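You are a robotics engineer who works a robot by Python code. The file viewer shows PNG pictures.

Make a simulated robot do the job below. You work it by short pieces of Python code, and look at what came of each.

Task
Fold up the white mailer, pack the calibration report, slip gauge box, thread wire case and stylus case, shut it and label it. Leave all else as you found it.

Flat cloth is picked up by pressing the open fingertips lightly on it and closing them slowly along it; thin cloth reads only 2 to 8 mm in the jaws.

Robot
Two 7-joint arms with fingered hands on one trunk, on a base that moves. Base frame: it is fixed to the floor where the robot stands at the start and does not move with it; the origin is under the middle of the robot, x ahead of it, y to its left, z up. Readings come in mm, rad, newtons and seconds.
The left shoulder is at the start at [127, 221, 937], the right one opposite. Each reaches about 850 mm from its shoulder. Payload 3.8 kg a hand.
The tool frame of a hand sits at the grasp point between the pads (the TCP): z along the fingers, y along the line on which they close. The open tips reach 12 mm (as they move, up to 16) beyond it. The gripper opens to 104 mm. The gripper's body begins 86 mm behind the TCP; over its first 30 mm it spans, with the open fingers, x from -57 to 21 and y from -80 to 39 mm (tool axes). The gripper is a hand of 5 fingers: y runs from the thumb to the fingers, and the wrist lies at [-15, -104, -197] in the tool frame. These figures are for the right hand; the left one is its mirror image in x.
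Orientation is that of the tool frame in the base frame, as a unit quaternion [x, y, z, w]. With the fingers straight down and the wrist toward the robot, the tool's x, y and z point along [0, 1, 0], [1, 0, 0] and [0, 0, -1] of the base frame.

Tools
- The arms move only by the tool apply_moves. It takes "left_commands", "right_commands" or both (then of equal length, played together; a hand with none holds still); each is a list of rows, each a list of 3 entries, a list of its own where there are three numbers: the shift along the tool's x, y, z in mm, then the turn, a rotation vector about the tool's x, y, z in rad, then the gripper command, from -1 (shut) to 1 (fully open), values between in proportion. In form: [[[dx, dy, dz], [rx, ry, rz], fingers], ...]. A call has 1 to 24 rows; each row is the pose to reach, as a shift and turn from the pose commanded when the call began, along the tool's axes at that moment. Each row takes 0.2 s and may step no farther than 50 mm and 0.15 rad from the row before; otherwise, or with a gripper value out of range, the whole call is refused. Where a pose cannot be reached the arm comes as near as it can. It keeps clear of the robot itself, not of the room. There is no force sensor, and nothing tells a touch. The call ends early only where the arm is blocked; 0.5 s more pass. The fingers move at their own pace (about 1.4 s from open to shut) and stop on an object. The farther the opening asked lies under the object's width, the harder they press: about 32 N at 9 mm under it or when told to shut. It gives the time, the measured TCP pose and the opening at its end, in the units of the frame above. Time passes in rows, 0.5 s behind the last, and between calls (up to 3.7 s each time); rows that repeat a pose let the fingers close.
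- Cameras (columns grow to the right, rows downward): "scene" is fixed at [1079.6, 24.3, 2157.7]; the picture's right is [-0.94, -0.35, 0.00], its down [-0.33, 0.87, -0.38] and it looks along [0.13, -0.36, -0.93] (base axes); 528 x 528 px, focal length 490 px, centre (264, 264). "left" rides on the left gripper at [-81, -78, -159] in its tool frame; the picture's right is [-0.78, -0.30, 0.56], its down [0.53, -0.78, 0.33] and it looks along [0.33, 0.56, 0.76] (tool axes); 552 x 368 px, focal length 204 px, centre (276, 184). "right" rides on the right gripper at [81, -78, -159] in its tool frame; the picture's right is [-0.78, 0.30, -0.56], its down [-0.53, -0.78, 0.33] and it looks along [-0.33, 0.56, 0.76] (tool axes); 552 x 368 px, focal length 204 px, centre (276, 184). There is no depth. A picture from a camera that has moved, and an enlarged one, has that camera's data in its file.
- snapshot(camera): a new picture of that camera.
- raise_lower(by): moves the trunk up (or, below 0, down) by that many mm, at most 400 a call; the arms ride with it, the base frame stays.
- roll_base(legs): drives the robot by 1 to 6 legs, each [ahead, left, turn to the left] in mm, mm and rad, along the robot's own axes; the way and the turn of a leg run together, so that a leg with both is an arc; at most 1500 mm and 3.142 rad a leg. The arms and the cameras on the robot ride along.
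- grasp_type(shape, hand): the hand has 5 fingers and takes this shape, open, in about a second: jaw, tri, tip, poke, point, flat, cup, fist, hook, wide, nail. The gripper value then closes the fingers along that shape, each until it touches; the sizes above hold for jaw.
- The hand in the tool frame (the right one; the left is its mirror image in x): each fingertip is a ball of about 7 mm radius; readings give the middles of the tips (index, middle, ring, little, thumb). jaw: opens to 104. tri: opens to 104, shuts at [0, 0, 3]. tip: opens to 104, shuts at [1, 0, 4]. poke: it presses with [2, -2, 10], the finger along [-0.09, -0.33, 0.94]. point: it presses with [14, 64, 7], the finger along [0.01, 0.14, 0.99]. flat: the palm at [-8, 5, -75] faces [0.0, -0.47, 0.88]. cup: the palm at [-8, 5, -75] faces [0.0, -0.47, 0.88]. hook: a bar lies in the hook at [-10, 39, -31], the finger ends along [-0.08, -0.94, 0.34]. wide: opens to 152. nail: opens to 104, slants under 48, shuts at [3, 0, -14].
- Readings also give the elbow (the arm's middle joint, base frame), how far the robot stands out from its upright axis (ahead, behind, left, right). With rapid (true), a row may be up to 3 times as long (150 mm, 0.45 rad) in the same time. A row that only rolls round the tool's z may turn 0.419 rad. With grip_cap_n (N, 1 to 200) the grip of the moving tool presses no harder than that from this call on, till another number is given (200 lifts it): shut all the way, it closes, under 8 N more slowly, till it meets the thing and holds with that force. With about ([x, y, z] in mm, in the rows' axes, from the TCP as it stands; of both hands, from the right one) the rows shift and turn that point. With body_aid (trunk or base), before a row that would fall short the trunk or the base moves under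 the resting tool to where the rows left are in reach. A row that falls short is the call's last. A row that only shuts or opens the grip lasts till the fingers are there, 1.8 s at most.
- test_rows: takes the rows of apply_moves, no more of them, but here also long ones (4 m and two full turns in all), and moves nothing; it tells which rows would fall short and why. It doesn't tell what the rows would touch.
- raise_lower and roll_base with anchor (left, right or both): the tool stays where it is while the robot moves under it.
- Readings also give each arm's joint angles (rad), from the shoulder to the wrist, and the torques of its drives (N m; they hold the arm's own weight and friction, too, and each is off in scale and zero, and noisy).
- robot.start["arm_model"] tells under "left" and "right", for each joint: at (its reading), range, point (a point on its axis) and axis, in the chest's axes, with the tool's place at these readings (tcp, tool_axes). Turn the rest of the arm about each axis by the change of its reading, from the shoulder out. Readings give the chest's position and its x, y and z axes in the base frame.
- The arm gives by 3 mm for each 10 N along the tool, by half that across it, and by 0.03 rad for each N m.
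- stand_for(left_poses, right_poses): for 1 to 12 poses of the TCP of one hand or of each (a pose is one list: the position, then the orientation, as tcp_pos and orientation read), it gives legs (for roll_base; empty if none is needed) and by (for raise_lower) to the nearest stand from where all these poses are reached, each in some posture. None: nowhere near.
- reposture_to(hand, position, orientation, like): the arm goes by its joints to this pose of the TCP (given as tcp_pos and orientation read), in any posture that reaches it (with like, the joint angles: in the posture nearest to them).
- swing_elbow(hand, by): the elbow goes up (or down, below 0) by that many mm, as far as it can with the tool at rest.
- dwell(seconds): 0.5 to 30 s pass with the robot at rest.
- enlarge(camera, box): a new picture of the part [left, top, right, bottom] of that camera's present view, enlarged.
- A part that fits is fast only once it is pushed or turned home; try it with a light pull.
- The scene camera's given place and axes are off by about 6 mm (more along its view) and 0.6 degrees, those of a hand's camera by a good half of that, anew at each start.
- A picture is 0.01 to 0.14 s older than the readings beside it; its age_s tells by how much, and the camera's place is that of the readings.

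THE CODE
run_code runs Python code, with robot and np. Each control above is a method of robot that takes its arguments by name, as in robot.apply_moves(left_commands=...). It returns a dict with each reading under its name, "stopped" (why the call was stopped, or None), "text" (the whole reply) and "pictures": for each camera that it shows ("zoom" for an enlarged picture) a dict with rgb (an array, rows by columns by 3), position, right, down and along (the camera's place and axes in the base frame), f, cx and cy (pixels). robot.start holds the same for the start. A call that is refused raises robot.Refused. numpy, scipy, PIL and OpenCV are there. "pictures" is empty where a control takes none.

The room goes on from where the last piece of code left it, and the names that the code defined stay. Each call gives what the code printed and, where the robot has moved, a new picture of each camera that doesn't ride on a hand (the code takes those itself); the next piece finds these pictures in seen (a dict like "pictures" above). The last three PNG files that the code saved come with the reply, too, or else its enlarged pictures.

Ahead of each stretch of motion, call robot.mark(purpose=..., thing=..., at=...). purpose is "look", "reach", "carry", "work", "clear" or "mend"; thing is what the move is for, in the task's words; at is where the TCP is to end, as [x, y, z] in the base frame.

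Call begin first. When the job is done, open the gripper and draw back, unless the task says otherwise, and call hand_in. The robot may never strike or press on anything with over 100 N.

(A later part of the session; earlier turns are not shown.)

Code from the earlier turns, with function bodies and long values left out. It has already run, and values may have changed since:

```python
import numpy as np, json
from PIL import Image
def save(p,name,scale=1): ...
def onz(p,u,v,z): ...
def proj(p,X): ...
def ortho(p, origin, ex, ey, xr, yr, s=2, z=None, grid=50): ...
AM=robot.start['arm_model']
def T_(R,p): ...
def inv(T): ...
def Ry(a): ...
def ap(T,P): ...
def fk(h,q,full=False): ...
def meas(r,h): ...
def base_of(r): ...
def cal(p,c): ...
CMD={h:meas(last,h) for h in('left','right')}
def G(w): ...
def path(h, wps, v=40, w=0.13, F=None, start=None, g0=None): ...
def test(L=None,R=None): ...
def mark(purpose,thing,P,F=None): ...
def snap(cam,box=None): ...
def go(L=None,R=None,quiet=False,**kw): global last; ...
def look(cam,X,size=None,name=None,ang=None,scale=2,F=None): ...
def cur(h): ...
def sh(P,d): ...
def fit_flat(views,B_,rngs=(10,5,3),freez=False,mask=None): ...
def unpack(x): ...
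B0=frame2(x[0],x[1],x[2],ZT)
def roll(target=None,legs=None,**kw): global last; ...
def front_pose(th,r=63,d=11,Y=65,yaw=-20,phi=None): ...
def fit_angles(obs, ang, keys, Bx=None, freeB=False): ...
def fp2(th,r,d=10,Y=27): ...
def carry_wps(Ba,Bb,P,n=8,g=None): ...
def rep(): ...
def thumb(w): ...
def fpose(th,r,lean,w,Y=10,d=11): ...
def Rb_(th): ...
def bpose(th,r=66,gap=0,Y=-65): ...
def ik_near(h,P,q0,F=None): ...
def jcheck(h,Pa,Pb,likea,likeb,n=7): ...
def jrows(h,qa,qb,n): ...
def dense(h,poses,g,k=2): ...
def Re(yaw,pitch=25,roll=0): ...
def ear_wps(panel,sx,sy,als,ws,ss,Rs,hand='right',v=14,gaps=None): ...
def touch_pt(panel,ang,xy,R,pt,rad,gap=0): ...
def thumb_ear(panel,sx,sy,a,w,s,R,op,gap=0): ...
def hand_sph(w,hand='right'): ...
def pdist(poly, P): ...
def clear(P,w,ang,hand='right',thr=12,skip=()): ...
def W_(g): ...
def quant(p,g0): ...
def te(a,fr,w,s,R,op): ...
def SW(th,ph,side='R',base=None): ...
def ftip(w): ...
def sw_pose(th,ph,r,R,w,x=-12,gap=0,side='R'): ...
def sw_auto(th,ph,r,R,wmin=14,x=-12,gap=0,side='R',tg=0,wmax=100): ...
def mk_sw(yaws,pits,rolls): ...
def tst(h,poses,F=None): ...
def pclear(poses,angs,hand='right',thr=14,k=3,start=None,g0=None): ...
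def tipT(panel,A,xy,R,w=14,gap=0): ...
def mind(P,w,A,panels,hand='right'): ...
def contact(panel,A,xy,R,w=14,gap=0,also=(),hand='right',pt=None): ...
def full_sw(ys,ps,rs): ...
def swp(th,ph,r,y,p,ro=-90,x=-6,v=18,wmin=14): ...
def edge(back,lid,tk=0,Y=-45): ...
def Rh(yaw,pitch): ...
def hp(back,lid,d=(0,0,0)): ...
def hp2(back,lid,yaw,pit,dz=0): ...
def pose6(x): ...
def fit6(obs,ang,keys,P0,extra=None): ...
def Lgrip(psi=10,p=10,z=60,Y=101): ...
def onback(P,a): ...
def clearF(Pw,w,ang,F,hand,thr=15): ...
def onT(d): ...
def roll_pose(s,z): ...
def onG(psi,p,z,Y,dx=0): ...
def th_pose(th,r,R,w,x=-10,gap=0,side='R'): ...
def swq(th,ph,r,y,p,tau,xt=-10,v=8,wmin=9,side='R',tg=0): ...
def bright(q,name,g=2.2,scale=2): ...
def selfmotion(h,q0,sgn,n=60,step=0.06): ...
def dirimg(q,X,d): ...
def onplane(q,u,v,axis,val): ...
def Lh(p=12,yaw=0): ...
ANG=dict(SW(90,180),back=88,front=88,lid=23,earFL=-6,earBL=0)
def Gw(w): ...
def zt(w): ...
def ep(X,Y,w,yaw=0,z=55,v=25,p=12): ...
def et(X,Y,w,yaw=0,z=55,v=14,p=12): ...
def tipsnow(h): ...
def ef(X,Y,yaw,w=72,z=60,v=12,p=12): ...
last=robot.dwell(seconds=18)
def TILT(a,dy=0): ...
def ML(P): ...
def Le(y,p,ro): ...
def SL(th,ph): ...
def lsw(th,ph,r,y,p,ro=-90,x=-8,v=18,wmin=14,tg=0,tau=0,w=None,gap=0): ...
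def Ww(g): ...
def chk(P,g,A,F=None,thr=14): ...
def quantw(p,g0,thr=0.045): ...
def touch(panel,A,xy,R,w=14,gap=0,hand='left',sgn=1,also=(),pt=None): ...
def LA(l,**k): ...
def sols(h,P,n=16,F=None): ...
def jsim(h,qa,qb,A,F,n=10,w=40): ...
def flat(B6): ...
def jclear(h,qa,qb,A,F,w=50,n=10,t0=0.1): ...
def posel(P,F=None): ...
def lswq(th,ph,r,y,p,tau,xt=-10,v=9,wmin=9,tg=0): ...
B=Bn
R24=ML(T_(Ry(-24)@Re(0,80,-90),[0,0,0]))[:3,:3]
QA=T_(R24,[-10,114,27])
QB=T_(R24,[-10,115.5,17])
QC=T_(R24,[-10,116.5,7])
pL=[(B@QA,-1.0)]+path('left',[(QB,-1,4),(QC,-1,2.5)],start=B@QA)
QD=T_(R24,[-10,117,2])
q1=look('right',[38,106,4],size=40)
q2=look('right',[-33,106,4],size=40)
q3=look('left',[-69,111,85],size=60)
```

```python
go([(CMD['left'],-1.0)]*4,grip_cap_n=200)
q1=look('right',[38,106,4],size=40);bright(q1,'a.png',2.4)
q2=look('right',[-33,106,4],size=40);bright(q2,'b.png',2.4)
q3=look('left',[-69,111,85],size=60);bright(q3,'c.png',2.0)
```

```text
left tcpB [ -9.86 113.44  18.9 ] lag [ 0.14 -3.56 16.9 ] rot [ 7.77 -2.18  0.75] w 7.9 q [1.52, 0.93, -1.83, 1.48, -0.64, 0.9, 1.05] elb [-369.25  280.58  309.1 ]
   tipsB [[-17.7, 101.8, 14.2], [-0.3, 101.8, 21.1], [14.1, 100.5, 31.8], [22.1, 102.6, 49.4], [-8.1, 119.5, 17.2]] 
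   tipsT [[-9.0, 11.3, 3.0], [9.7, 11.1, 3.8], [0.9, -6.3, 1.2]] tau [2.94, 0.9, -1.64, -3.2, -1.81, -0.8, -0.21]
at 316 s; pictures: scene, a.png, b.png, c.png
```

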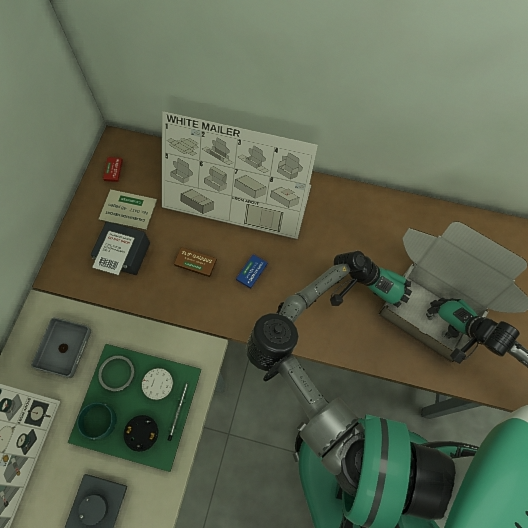

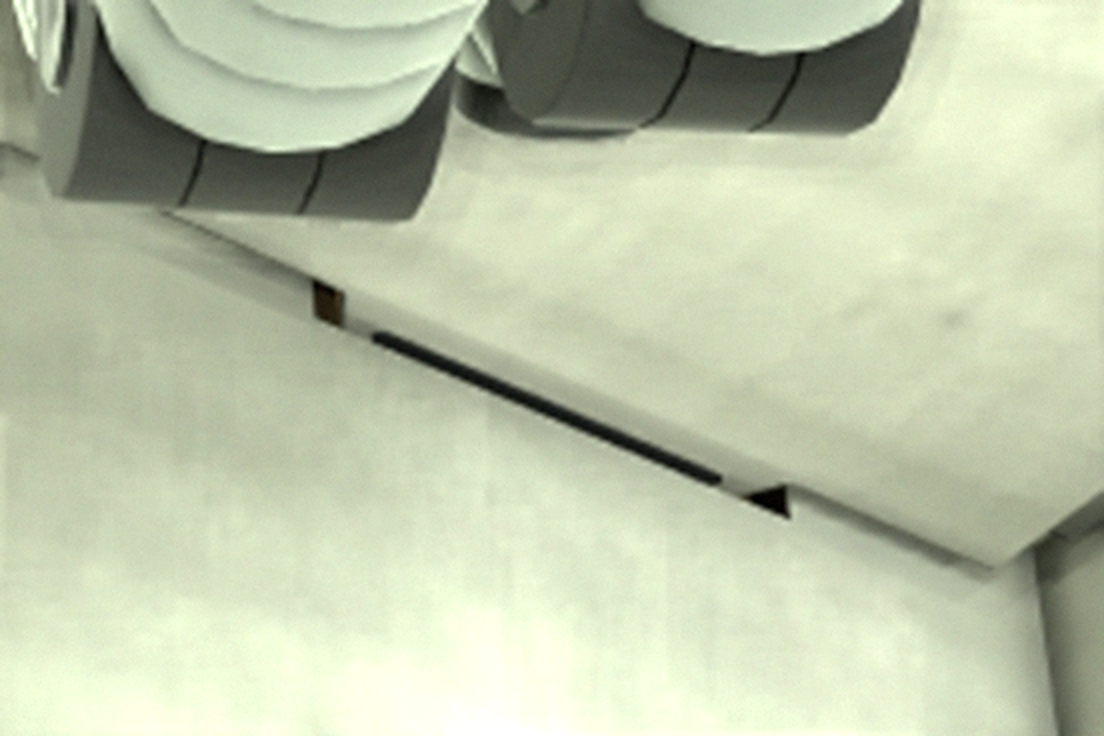

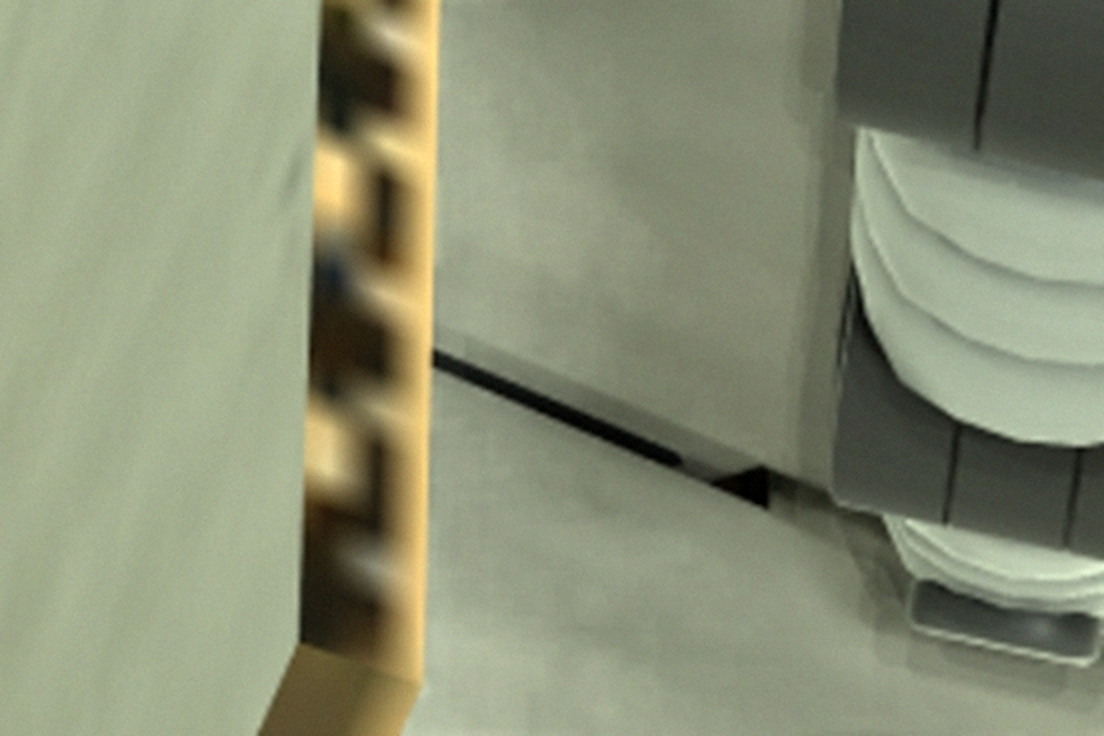

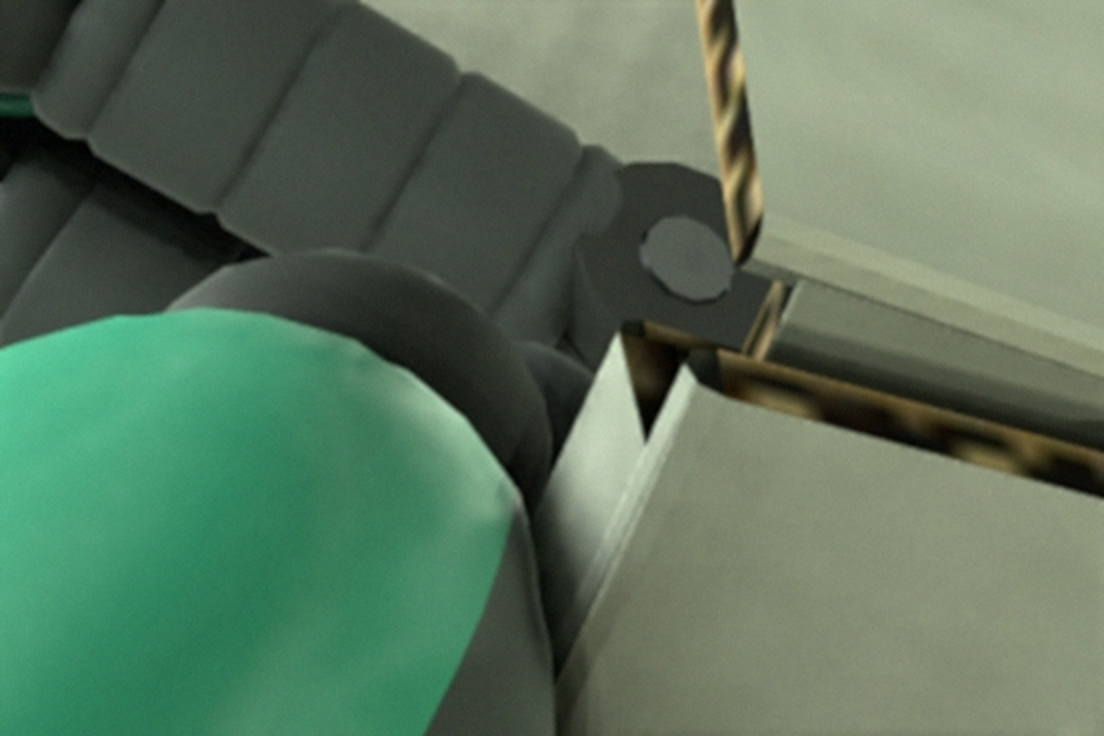

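```python
print('spine',onplane(q3,647,443,0,-69),onplane(q3,622,333,0,-69),'side top',onplane(q3,688,368,0,-73.3),onplane(q3,718,392,0,-73.3))
print('slot near edge',onplane(q1,315,318,2,3),onplane(q1,790,518,2,3),'hidden at',onplane(q1,315,282,2,3),onplane(q1,790,485,2,3))
Yn=onplane(q1,790,518,2,3)[1]
for d in(0.5,1,1.5,2): print(d,'edge',onplane(q1,790,485,1,Yn+d),'bar',onplane(q1,720,480,1,Yn+d-.3))
print('front slot',onplane(q2,770,508,2,3),onplane(q2,770,467,2,3))
s1=look('scene',[-38,-106,4],size=40);bright(s1,'a.png',2.0)
s2=look('left',[0,-106,10],size=60);bright(s2,'b.png',2.4)
s3=look('right',[-38,-106,10],size=120);bright(s3,'c.png',2.4)
```

```text
spine [-69.   113.93  82.24] [-69.   107.77  82.72] side top [-73.3  115.04  82.43] [-73.3  115.95  81.43]
slot near edge [ 23.01 104.26   3.  ] [ 53.08 104.     3.  ] hidden at [ 23.21 106.5    3.  ] [ 53.39 106.17   3.  ]
0.5 edge [ 51.8  104.5    4.57] bar [ 48.13 104.2    3.38]
1 edge [ 52.28 105.     4.1 ] bar [ 48.6 104.7   2.9]
1.5 edge [ 52.75 105.5    3.63] bar [ 49.06 105.2    2.43]
2 edge [ 53.23 106.     3.16] bar [ 49.53 105.7    1.95]
front slot [-22.76 105.08   3.  ] [-22.71 107.41   3.  ]
at 316 s; pictures: a.png, b.png, c.png
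```

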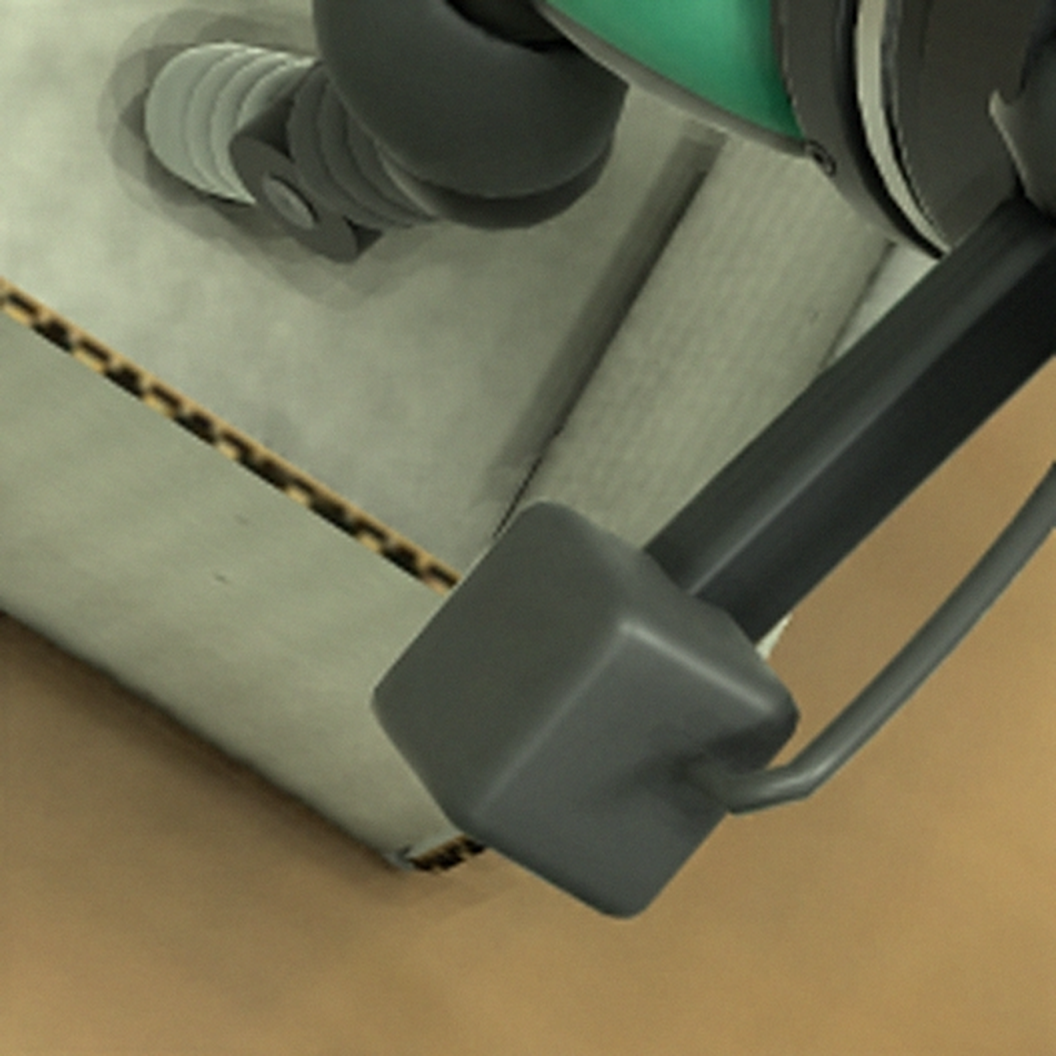

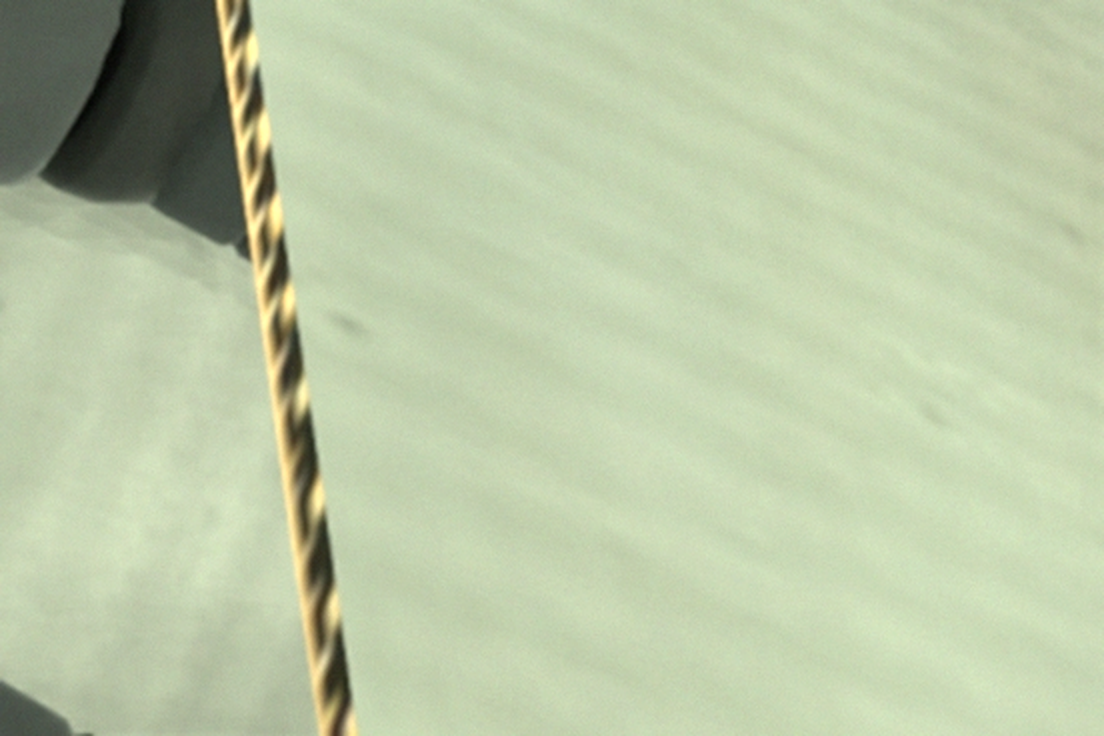

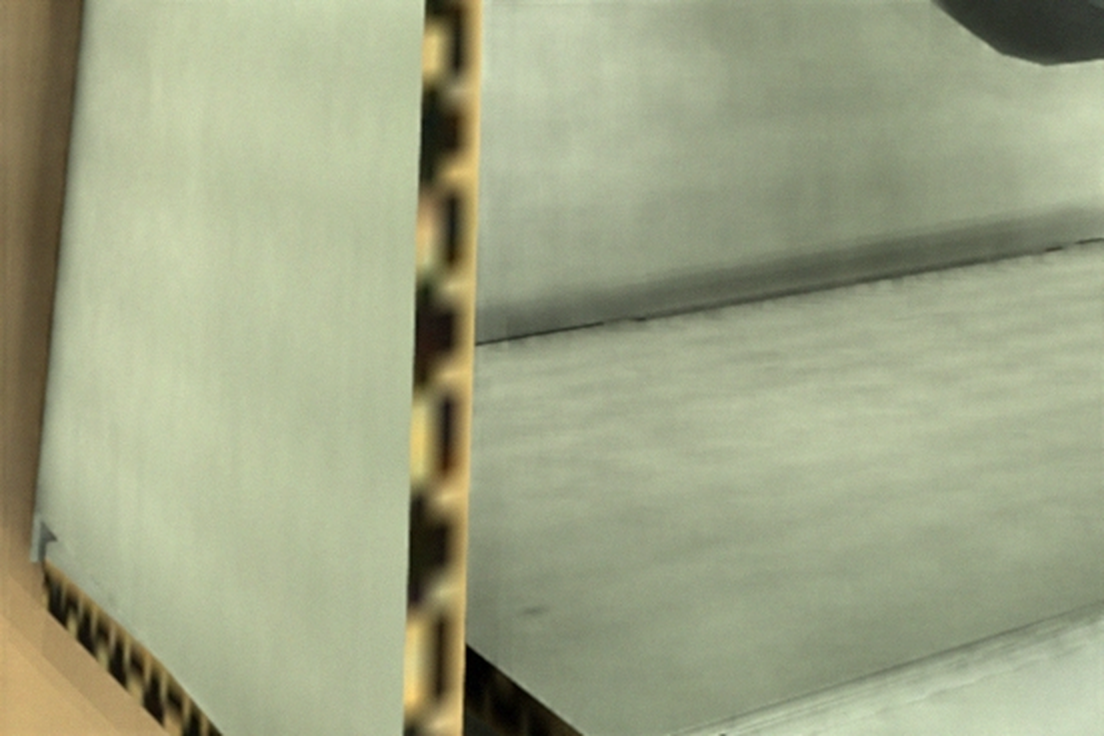

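```python
print(robot.start['text'][:1800])
sc=snap('scene')
im=ortho(sc,ap(B0,[0,0,0]),B0[:3,:3]@[0,-1,0],B0[:3,:3]@[1,0,0],(-1200,300),(-800,450),s=0.72,grid=100)
Image.fromarray(im).save('a.png')
im=ortho(sc,ap(B0,[0,0,-600]),B0[:3,:3]@[0,-1,0],B0[:3,:3]@[1,0,0],(-800,400),(-800,100),s=0.9,grid=100)
Image.fromarray(im).save('b.png')
Lv=snap('left');bright(Lv,'c.png',1.8)
print((inv(B0)@base_of(last)).round(2))
```

```text
t: 0.0
left_tcp_pos: [495.7, -43.8, 1072.3]
left_orientation: [0.707, 0.708, 0.0, 0.0]
left_grip_width: 103.7
left_shape: jaw
left_fingertips: [[-6.2, 57.3, 3.4], [11.5, 59.8, 3.9], [28.6, 59.4, 0.1], [42.9, 56.9, -19.3], [-0.3, -59.3, 2.6]]
left_joint angles: [2.505, 0.175, -1.093, 1.506, 1.388, -2.011, 1.258]
left_joint torques: [12.19, 2.03, 6.24, -3.81, -0.56, -0.07, 0.01]
left_elbow: [377.2, 244.9, 1089.1]
right_tcp_pos: [292.6, -416.0, 1023.7]
right_orientation: [0.707, 0.707, 0.0, 0.0]
right_grip_width: 103.5
right_shape: jaw
right_fingertips: [[6.2, 57.5, 2.7], [-11.4, 58.8, 4.2], [-28.9, 59.7, 0.2], [-43.3, 56.8, -19.6], [-0.1, -59.6, 2.2]]
right_joint angles: [-0.763, 1.255, 2.402, 2.11, 1.967, -2.011, 0.347]
right_joint torques: [0.05, 3.9, 3.88, -1.98, -0.23, 0.76, 0.01]
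right_elbow: [53.6, -505.1, 932.2]
trunk travel left (down, up): [-50.0, 406.0]
robot x, y, heading: [-1.4, -1.5, -0.001]
stands out: [571.0, 316.0, 317.0, 573.0]
chest position: [90.6, 1.0, 953.1]
chest axes: [[0.9097, 0.0001, -0.4153], [0.0, 1.0, 0.0001], [0.4153, -0.0001, 0.9097]]
[[   1.     -0.03    0.   -443.74]
 [   0.03    1.      0.    -56.97]
 [   0.      0.      1.   -850.  ]
 [   0.      0.      0.      1.  ]]
at 316 s; pictures: a.png, b.png, c.png
```

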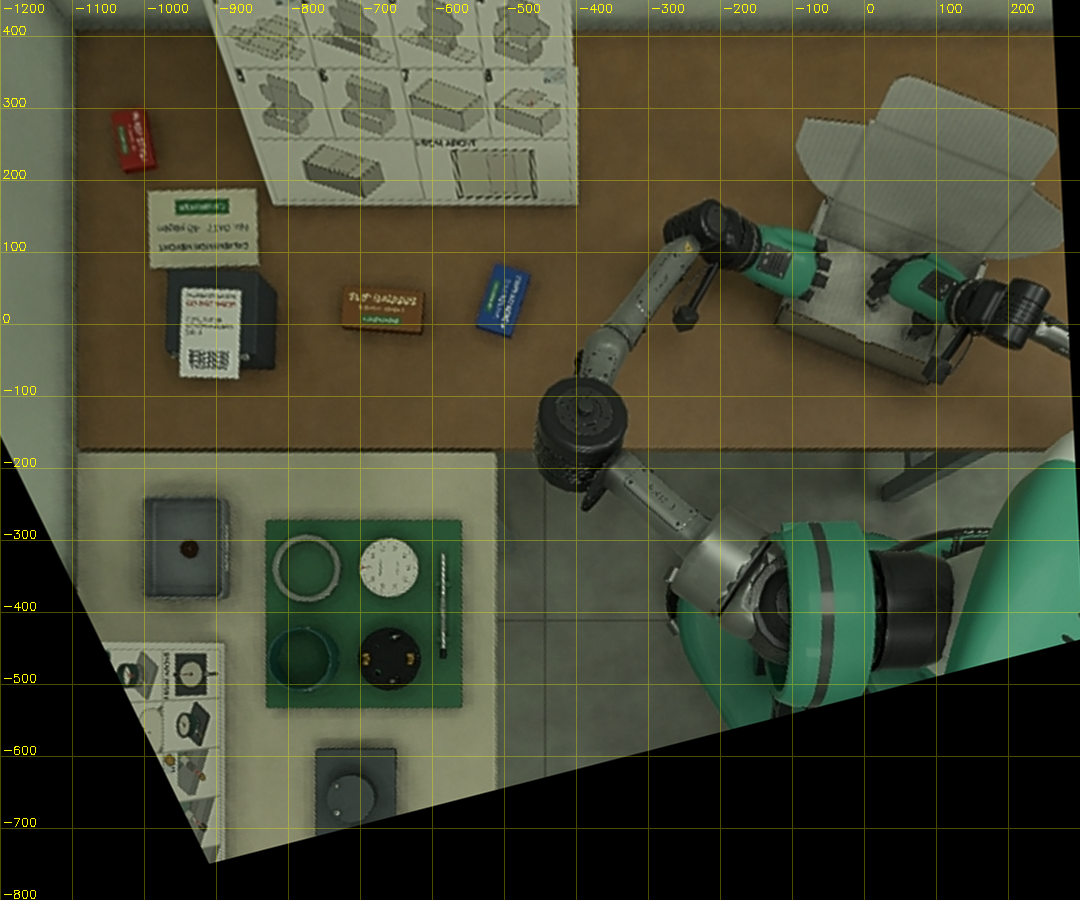

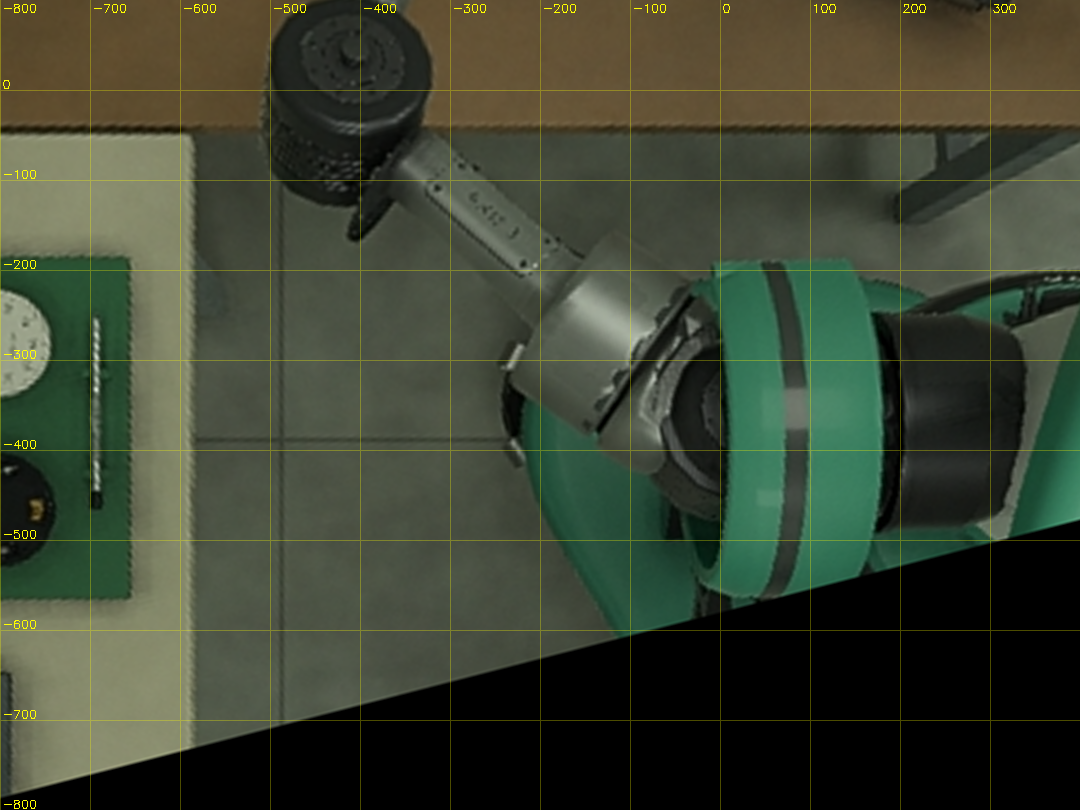

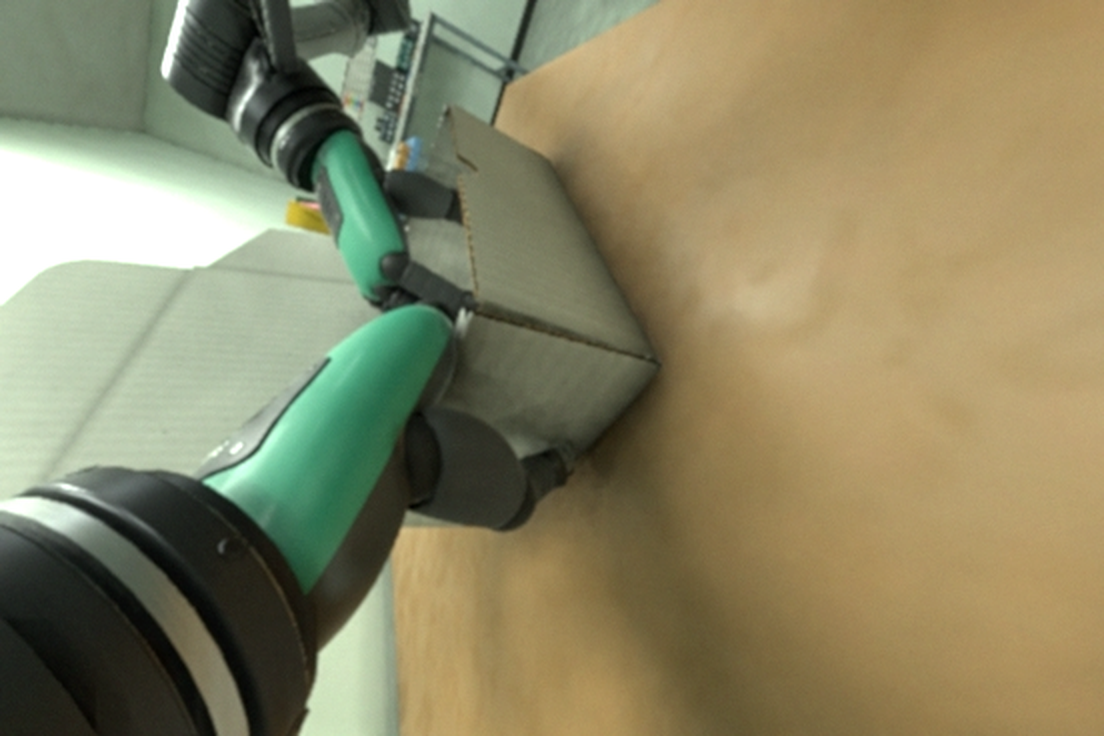

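```python
z1=snap('scene',[180,320,380,520]);bright(z1,'a.png',2.2)
z2=snap('scene',[75,145,215,285]);save(z2,'b.png',2)
save(robot.start['pictures']['scene'],'c.png',2)
for q4 in(0.05,0.15,0.25,0.4,0.6,0.8):
    q=np.array(last['left_joint angles']);q[3]=q4;P=fk('left',q,True)[1];print(q4,np.linalg.norm(P[5]-P[1]),np.linalg.norm(P[6]-P[1]))
print(np.array(AM['left']['point']).round(0),np.array(AM['left']['axis']).round(2),AM['left']['at'])
```

```text
0.05 621.3360980725977 655.9866825579644
0.15 622.7449422419093 655.7646193298648
0.25 622.6023869137102 653.9239157698604
0.4 619.4815378864714 648.1394994579786
0.6 609.9266712858225 634.841367676059
0.8 594.2995332554468 615.2903502879086
[[ 40. 152.   0.]
 [ 40. 221.   0.]
 [ 91. 236.  70.]
 [202. 246. 243.]
 [195. 162. 313.]
 [141. -30. 413.]
 [190. -30. 386.]] [[ 0.   -1.    0.  ]
 [-0.8   0.    0.59]
 [-0.59 -0.17 -0.79]
 [ 0.76 -0.45 -0.46]
 [ 0.24  0.86 -0.45]
 [-0.45 -0.31 -0.84]
 [-0.88 -0.    0.48]] [2.50507, 0.17366, -1.09258, 1.50604, 1.38806, -2.0101, 1.25838]
at 316 s; pictures: a.png, b.png, c.png
```

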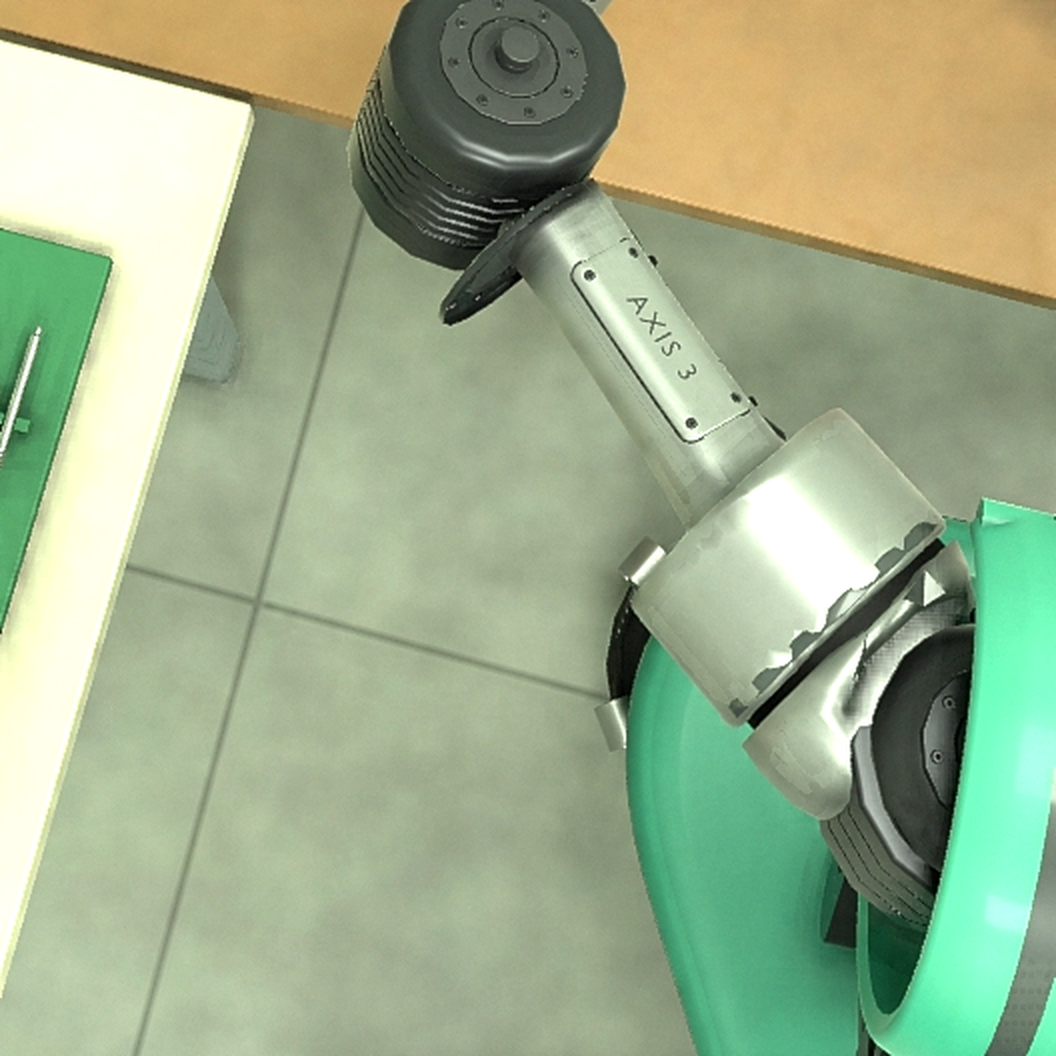

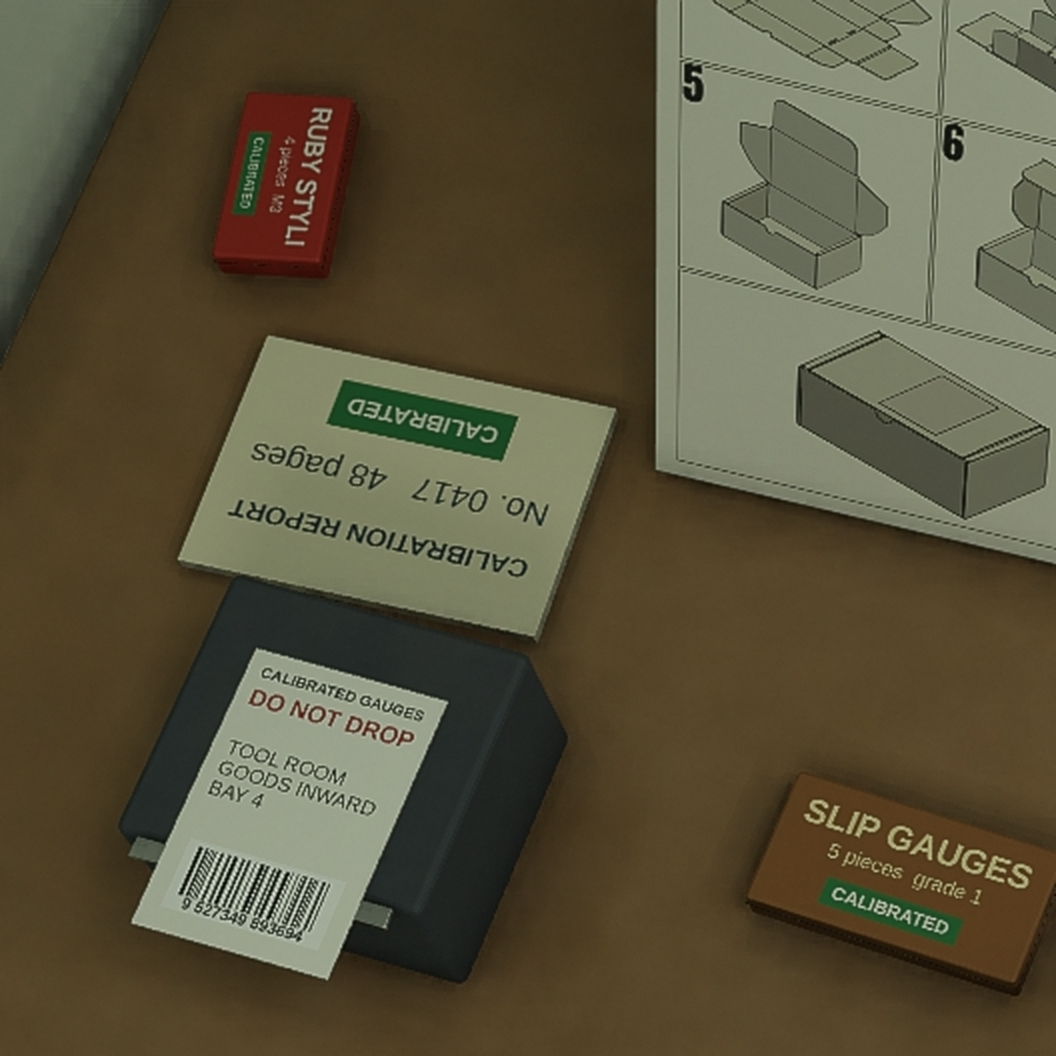

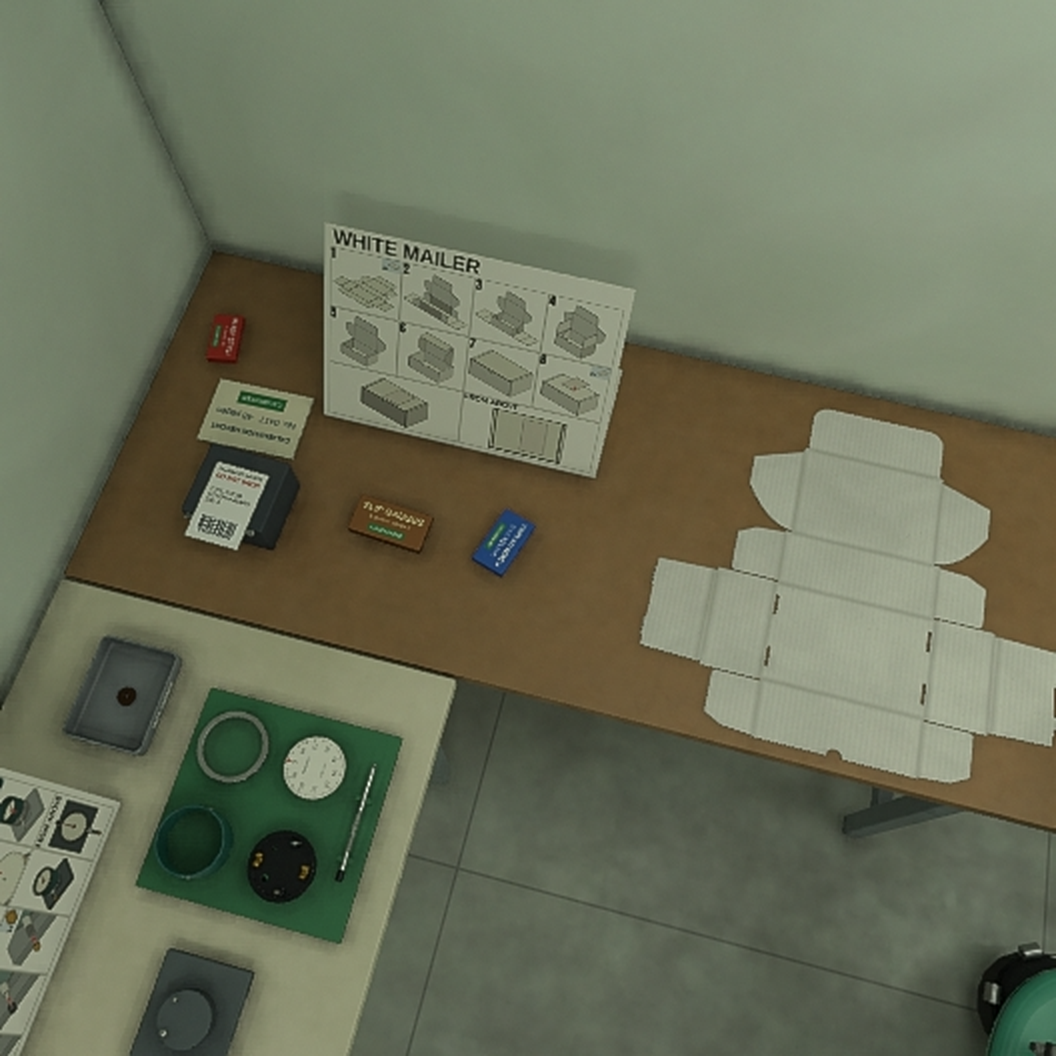

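```python
def b0(q,u,v,z): return ap(inv(B0),onz(q,u/2,v/2,850+z))
print('leg',[b0(z1,u,v,-850).round(0) for u,v in((185,375),(228,383),(240,345))],'table corner',b0(z1,252,105,0),b0(z1,0,1000,0),'bench edge',b0(z1,620,190,0))
Tb=inv(B0)@base_of(last)
for z in(-780,-700): print(z,[ap(inv(Tb),b0(z1,u,v,z))[:2].round(0).tolist() for u,v in((650,540),(620,575),(607,660),(597,710),(612,750),(628,780),(650,900),(697,1050))])
p0=cal(robot.start['pictures']['scene'],'scene')
for z in(-780,-700): print('start',z,[onz(p0,u/2,v/2,850+z)[:2].round(0).tolist() for u,v in((1040,947),(1020,946),(990,962),(978,990),(982,1020),(988,1050))])
for nm,pts,z in(('stylus top',((247,94),(357,98),(327,263),(214,259)),15),('stylus bot',((329,277),(218,273)),0),('report top',((268,335),(617,408),(536,638),(178,561)),5),('report bot',((538,643),(180,568)),0),
 ('printer bot',((568,738),(467,984)),0),('printer top',((236,577),(528,658),(428,912),(120,825)),75),('label',((256,648),(448,700),(329,980),(131,923)),80),('slip top',((802,773),(1016,983),(748,901)),18),('slip bot',((1019,996),(749,912)),0),('card',((656,471),),0)):
    print(nm,[b0(z2,u,v,z)[:2].round(1).tolist() for u,v in pts])
print(ap(inv(B0),z2['position']))
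```

```text
leg [array([-224.,  612., -850.]), array([-222.,  576., -850.]), array([-190.,  575., -850.])] table corner [-178.01  513.82    0.  ] [-605.15  509.97    0.  ] bench edge [-173.16  319.8     0.  ]
-780 [[190.0, 271.0], [160.0, 289.0], [98.0, 287.0], [61.0, 287.0], [36.0, 270.0], [18.0, 255.0], [-58.0, 223.0], [-147.0, 171.0]]
-700 [[183.0, 276.0], [154.0, 293.0], [94.0, 291.0], [59.0, 291.0], [35.0, 275.0], [18.0, 260.0], [-56.0, 230.0], [-142.0, 180.0]]
start -780 [[106.0, -305.0], [143.0, -292.0], [194.0, -242.0], [206.0, -184.0], [189.0, -135.0], [168.0, -88.0]]
start -700 [[143.0, -292.0], [179.0, -280.0], [227.0, -232.0], [239.0, -176.0], [223.0, -129.0], [203.0, -84.0]]
stylus top [[284.0, 1038.3], [293.8, 993.4], [215.5, 976.7], [205.6, 1021.9]]
stylus bot [[217.2, 980.8], [207.4, 1025.7]]
report top [[182.5, 992.5], [186.3, 843.8], [80.1, 840.4], [76.3, 989.3]]
report bot [[80.3, 840.7], [75.7, 989.8]]
printer bot [[44.2, 815.4], [-63.0, 818.0]]
printer top [[46.8, 931.4], [42.6, 814.1], [-62.9, 814.4], [-59.0, 934.9]]
label [[19.0, 911.0], [16.9, 834.9], [-98.2, 837.6], [-95.5, 914.2]]
slip top [[46.0, 717.2], [-16.0, 612.5], [-9.8, 720.4]]
slip bot [[-14.6, 613.5], [-7.8, 723.7]]
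card [[165.3, 820.9]]
[-461.1   347.2  1315.18]
at 316 s; pictures: none, as the robot has not moved
```

```python
CAMT={'left':dict(p=[-81,-78,-159],r=[-0.78,-0.30,0.56],d=[0.53,-0.78,0.33],a=[0.33,0.56,0.76]),'right':dict(p=[81,-78,-159],r=[-0.78,0.30,-0.56],d=[-0.53,-0.78,0.33],a=[-0.33,0.56,0.76])}
def vcam(h,Pw):
    c=CAMT[h];R=Pw[:3,:3];return dict(position=ap(Pw,c['p']),right=R@c['r'],down=R@c['d'],along=R@c['a'],f=204,cx=276,cy=184)
Tb=base_of(last);pts=ap(Tb,[[200,0,830],[0,0,830],[-370,0,830],[0,0,500],[0,0,1100]])
for yaw,pit,tau in((0,75,0),(0,65,0),(12,65,0),(22,62,0),(22,62,-8)):
    P=T_(ML(T_(Ry(-tau)@Re(yaw,pit,-90),[0,0,0]))[:3,:3],[-15,125,125])
    print(yaw,pit,tau,proj(vcam('left',B@P),pts).round(0).tolist(),tst('left',[(P,0)])[:80])
```

```text
0 75 0 [[393.0, 91.0], [465.0, 12.0], [603.0, -141.0], [473.0, 129.0], [447.0, -231.0]] every row is in reach
0 65 0 [[407.0, 113.0], [479.0, 42.0], [611.0, -90.0], [502.0, 157.0], [443.0, -145.0]] every row is in reach
12 65 0 [[371.0, 125.0], [415.0, 67.0], [482.0, -20.0], [450.0, 160.0], [367.0, -66.0]] every row is in reach
22 62 0 [[350.0, 142.0], [381.0, 93.0], [422.0, 28.0], [422.0, 174.0], [329.0, -9.0]] every row is in reach
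22 62 -8 [[349.0, 158.0], [383.0, 115.0], [426.0, 61.0], [413.0, 198.0], [346.0, 13.0]] left hand would fall short: row 1 (row 1: joint 6 at its end (1 is at the should
at 316 s; pictures: scene
```

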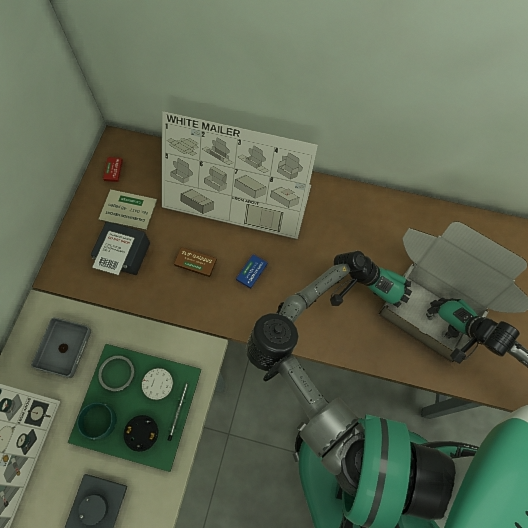

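```python
Pm=inv(B)@meas(last,'left')
def Lq(yaw,pit,tau): return ML(T_(Ry(-tau)@Re(yaw,pit,-90),[0,0,0]))[:3,:3]
e0=T_(R24,[-10,114.5,8])
up=[(T_(R24,[-10,113,24]),Gw(44),8),(T_(Lq(2,76,16),[-16,114,72]),Gw(48),28),(T_(Lq(13,63,0),[-22,128,128]),Gw(48),35)]
pL=[(B@e0,-1.0),(B@e0,Gw(44))]+quantw(path('left',up,start=B@e0,g0=Gw(44)),Gw(44))
ANG.update(sideL=90,spL=90,inL=90)
for P,g in pL[3:]: chk(inv(B)@P,g,ANG,thr=12)
test(pL)
mark('clear','mailer: left side wall',up[-1][0])
go(pL)
q1=look('right',[0,106,10],size=110);bright(q1,'a.png',2.4)
Lv=snap('left');bright(Lv,'b.png',2.0)
q0=look('scene',[0,20,40],size=130,name='c.png')
```

```text
[-10. 113.  22.] w 44 wrist [-68. 250. 189.] cam [-142.  218.  120.] ['base:idx0 10', 'earFL:idx3 3', 'sideL:palm 2', 'spL:idx3 -3', 'inL:idx3 -4', 'bench:th0 6']
[-12. 113.  41.] w 44 wrist [-59. 254. 208.] cam [-137.  222.  144.] ['spL:idx2 7', 'inL:idx2 7', 'bench:th0 24']
[-15. 114.  66.] w 47 wrist [-46. 260. 231.] cam [-129.  229.  173.] []
[-17. 117.  83.] w 47 wrist [-27. 272. 243.] cam [-116.  243.  194.] ['spL:idx0 11', 'inL:idx0 9']
[-19. 121.  98.] w 47 wrist [ -6. 284. 250.] cam [-101.  258.  209.] []
[-20. 124. 113.] w 47 wrist [ 14. 294. 254.] cam [-85. 272. 223.] []
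[-22. 128. 128.] w 47 wrist [ 34. 302. 256.] cam [-69. 284. 234.] []
10 rows: every row is in reach
left fingertips at the last pose, as now bent (base frame): [[900.0, -487.0, 982.0], [891.0, -503.0, 981.0], [884.0, -519.0, 985.0], [881.0, -534.0, 996.0], [911.0, -503.0, 975.0]]
left tcpB [-22.46 128.44 129.2 ] lag [-0.46  0.44  1.2 ] rot [ 7.18  1.02 -1.78] w 46.8 q [1.6, 0.59, -1.77, 0.86, -0.42, 1.78, 1.22] elb [-279.57  234.61  324.  ]
   tipsB [[-35.1, 102.4, 139.2], [-18.7, 97.4, 139.8], [-2.6, 95.7, 142.6], [14.1, 95.3, 154.9], [-16.3, 155.0, 110.8]] 
   tipsT [[-6.4, 29.7, 3.7], [10.7, 31.0, 3.7], [0.0, -32.6, 4.2]] tau [16.59, -0.27, 6.36, -2.72, 0.93, 0.15, -0.05]
at 320 s; pictures: scene, a.png, b.png, c.png
```

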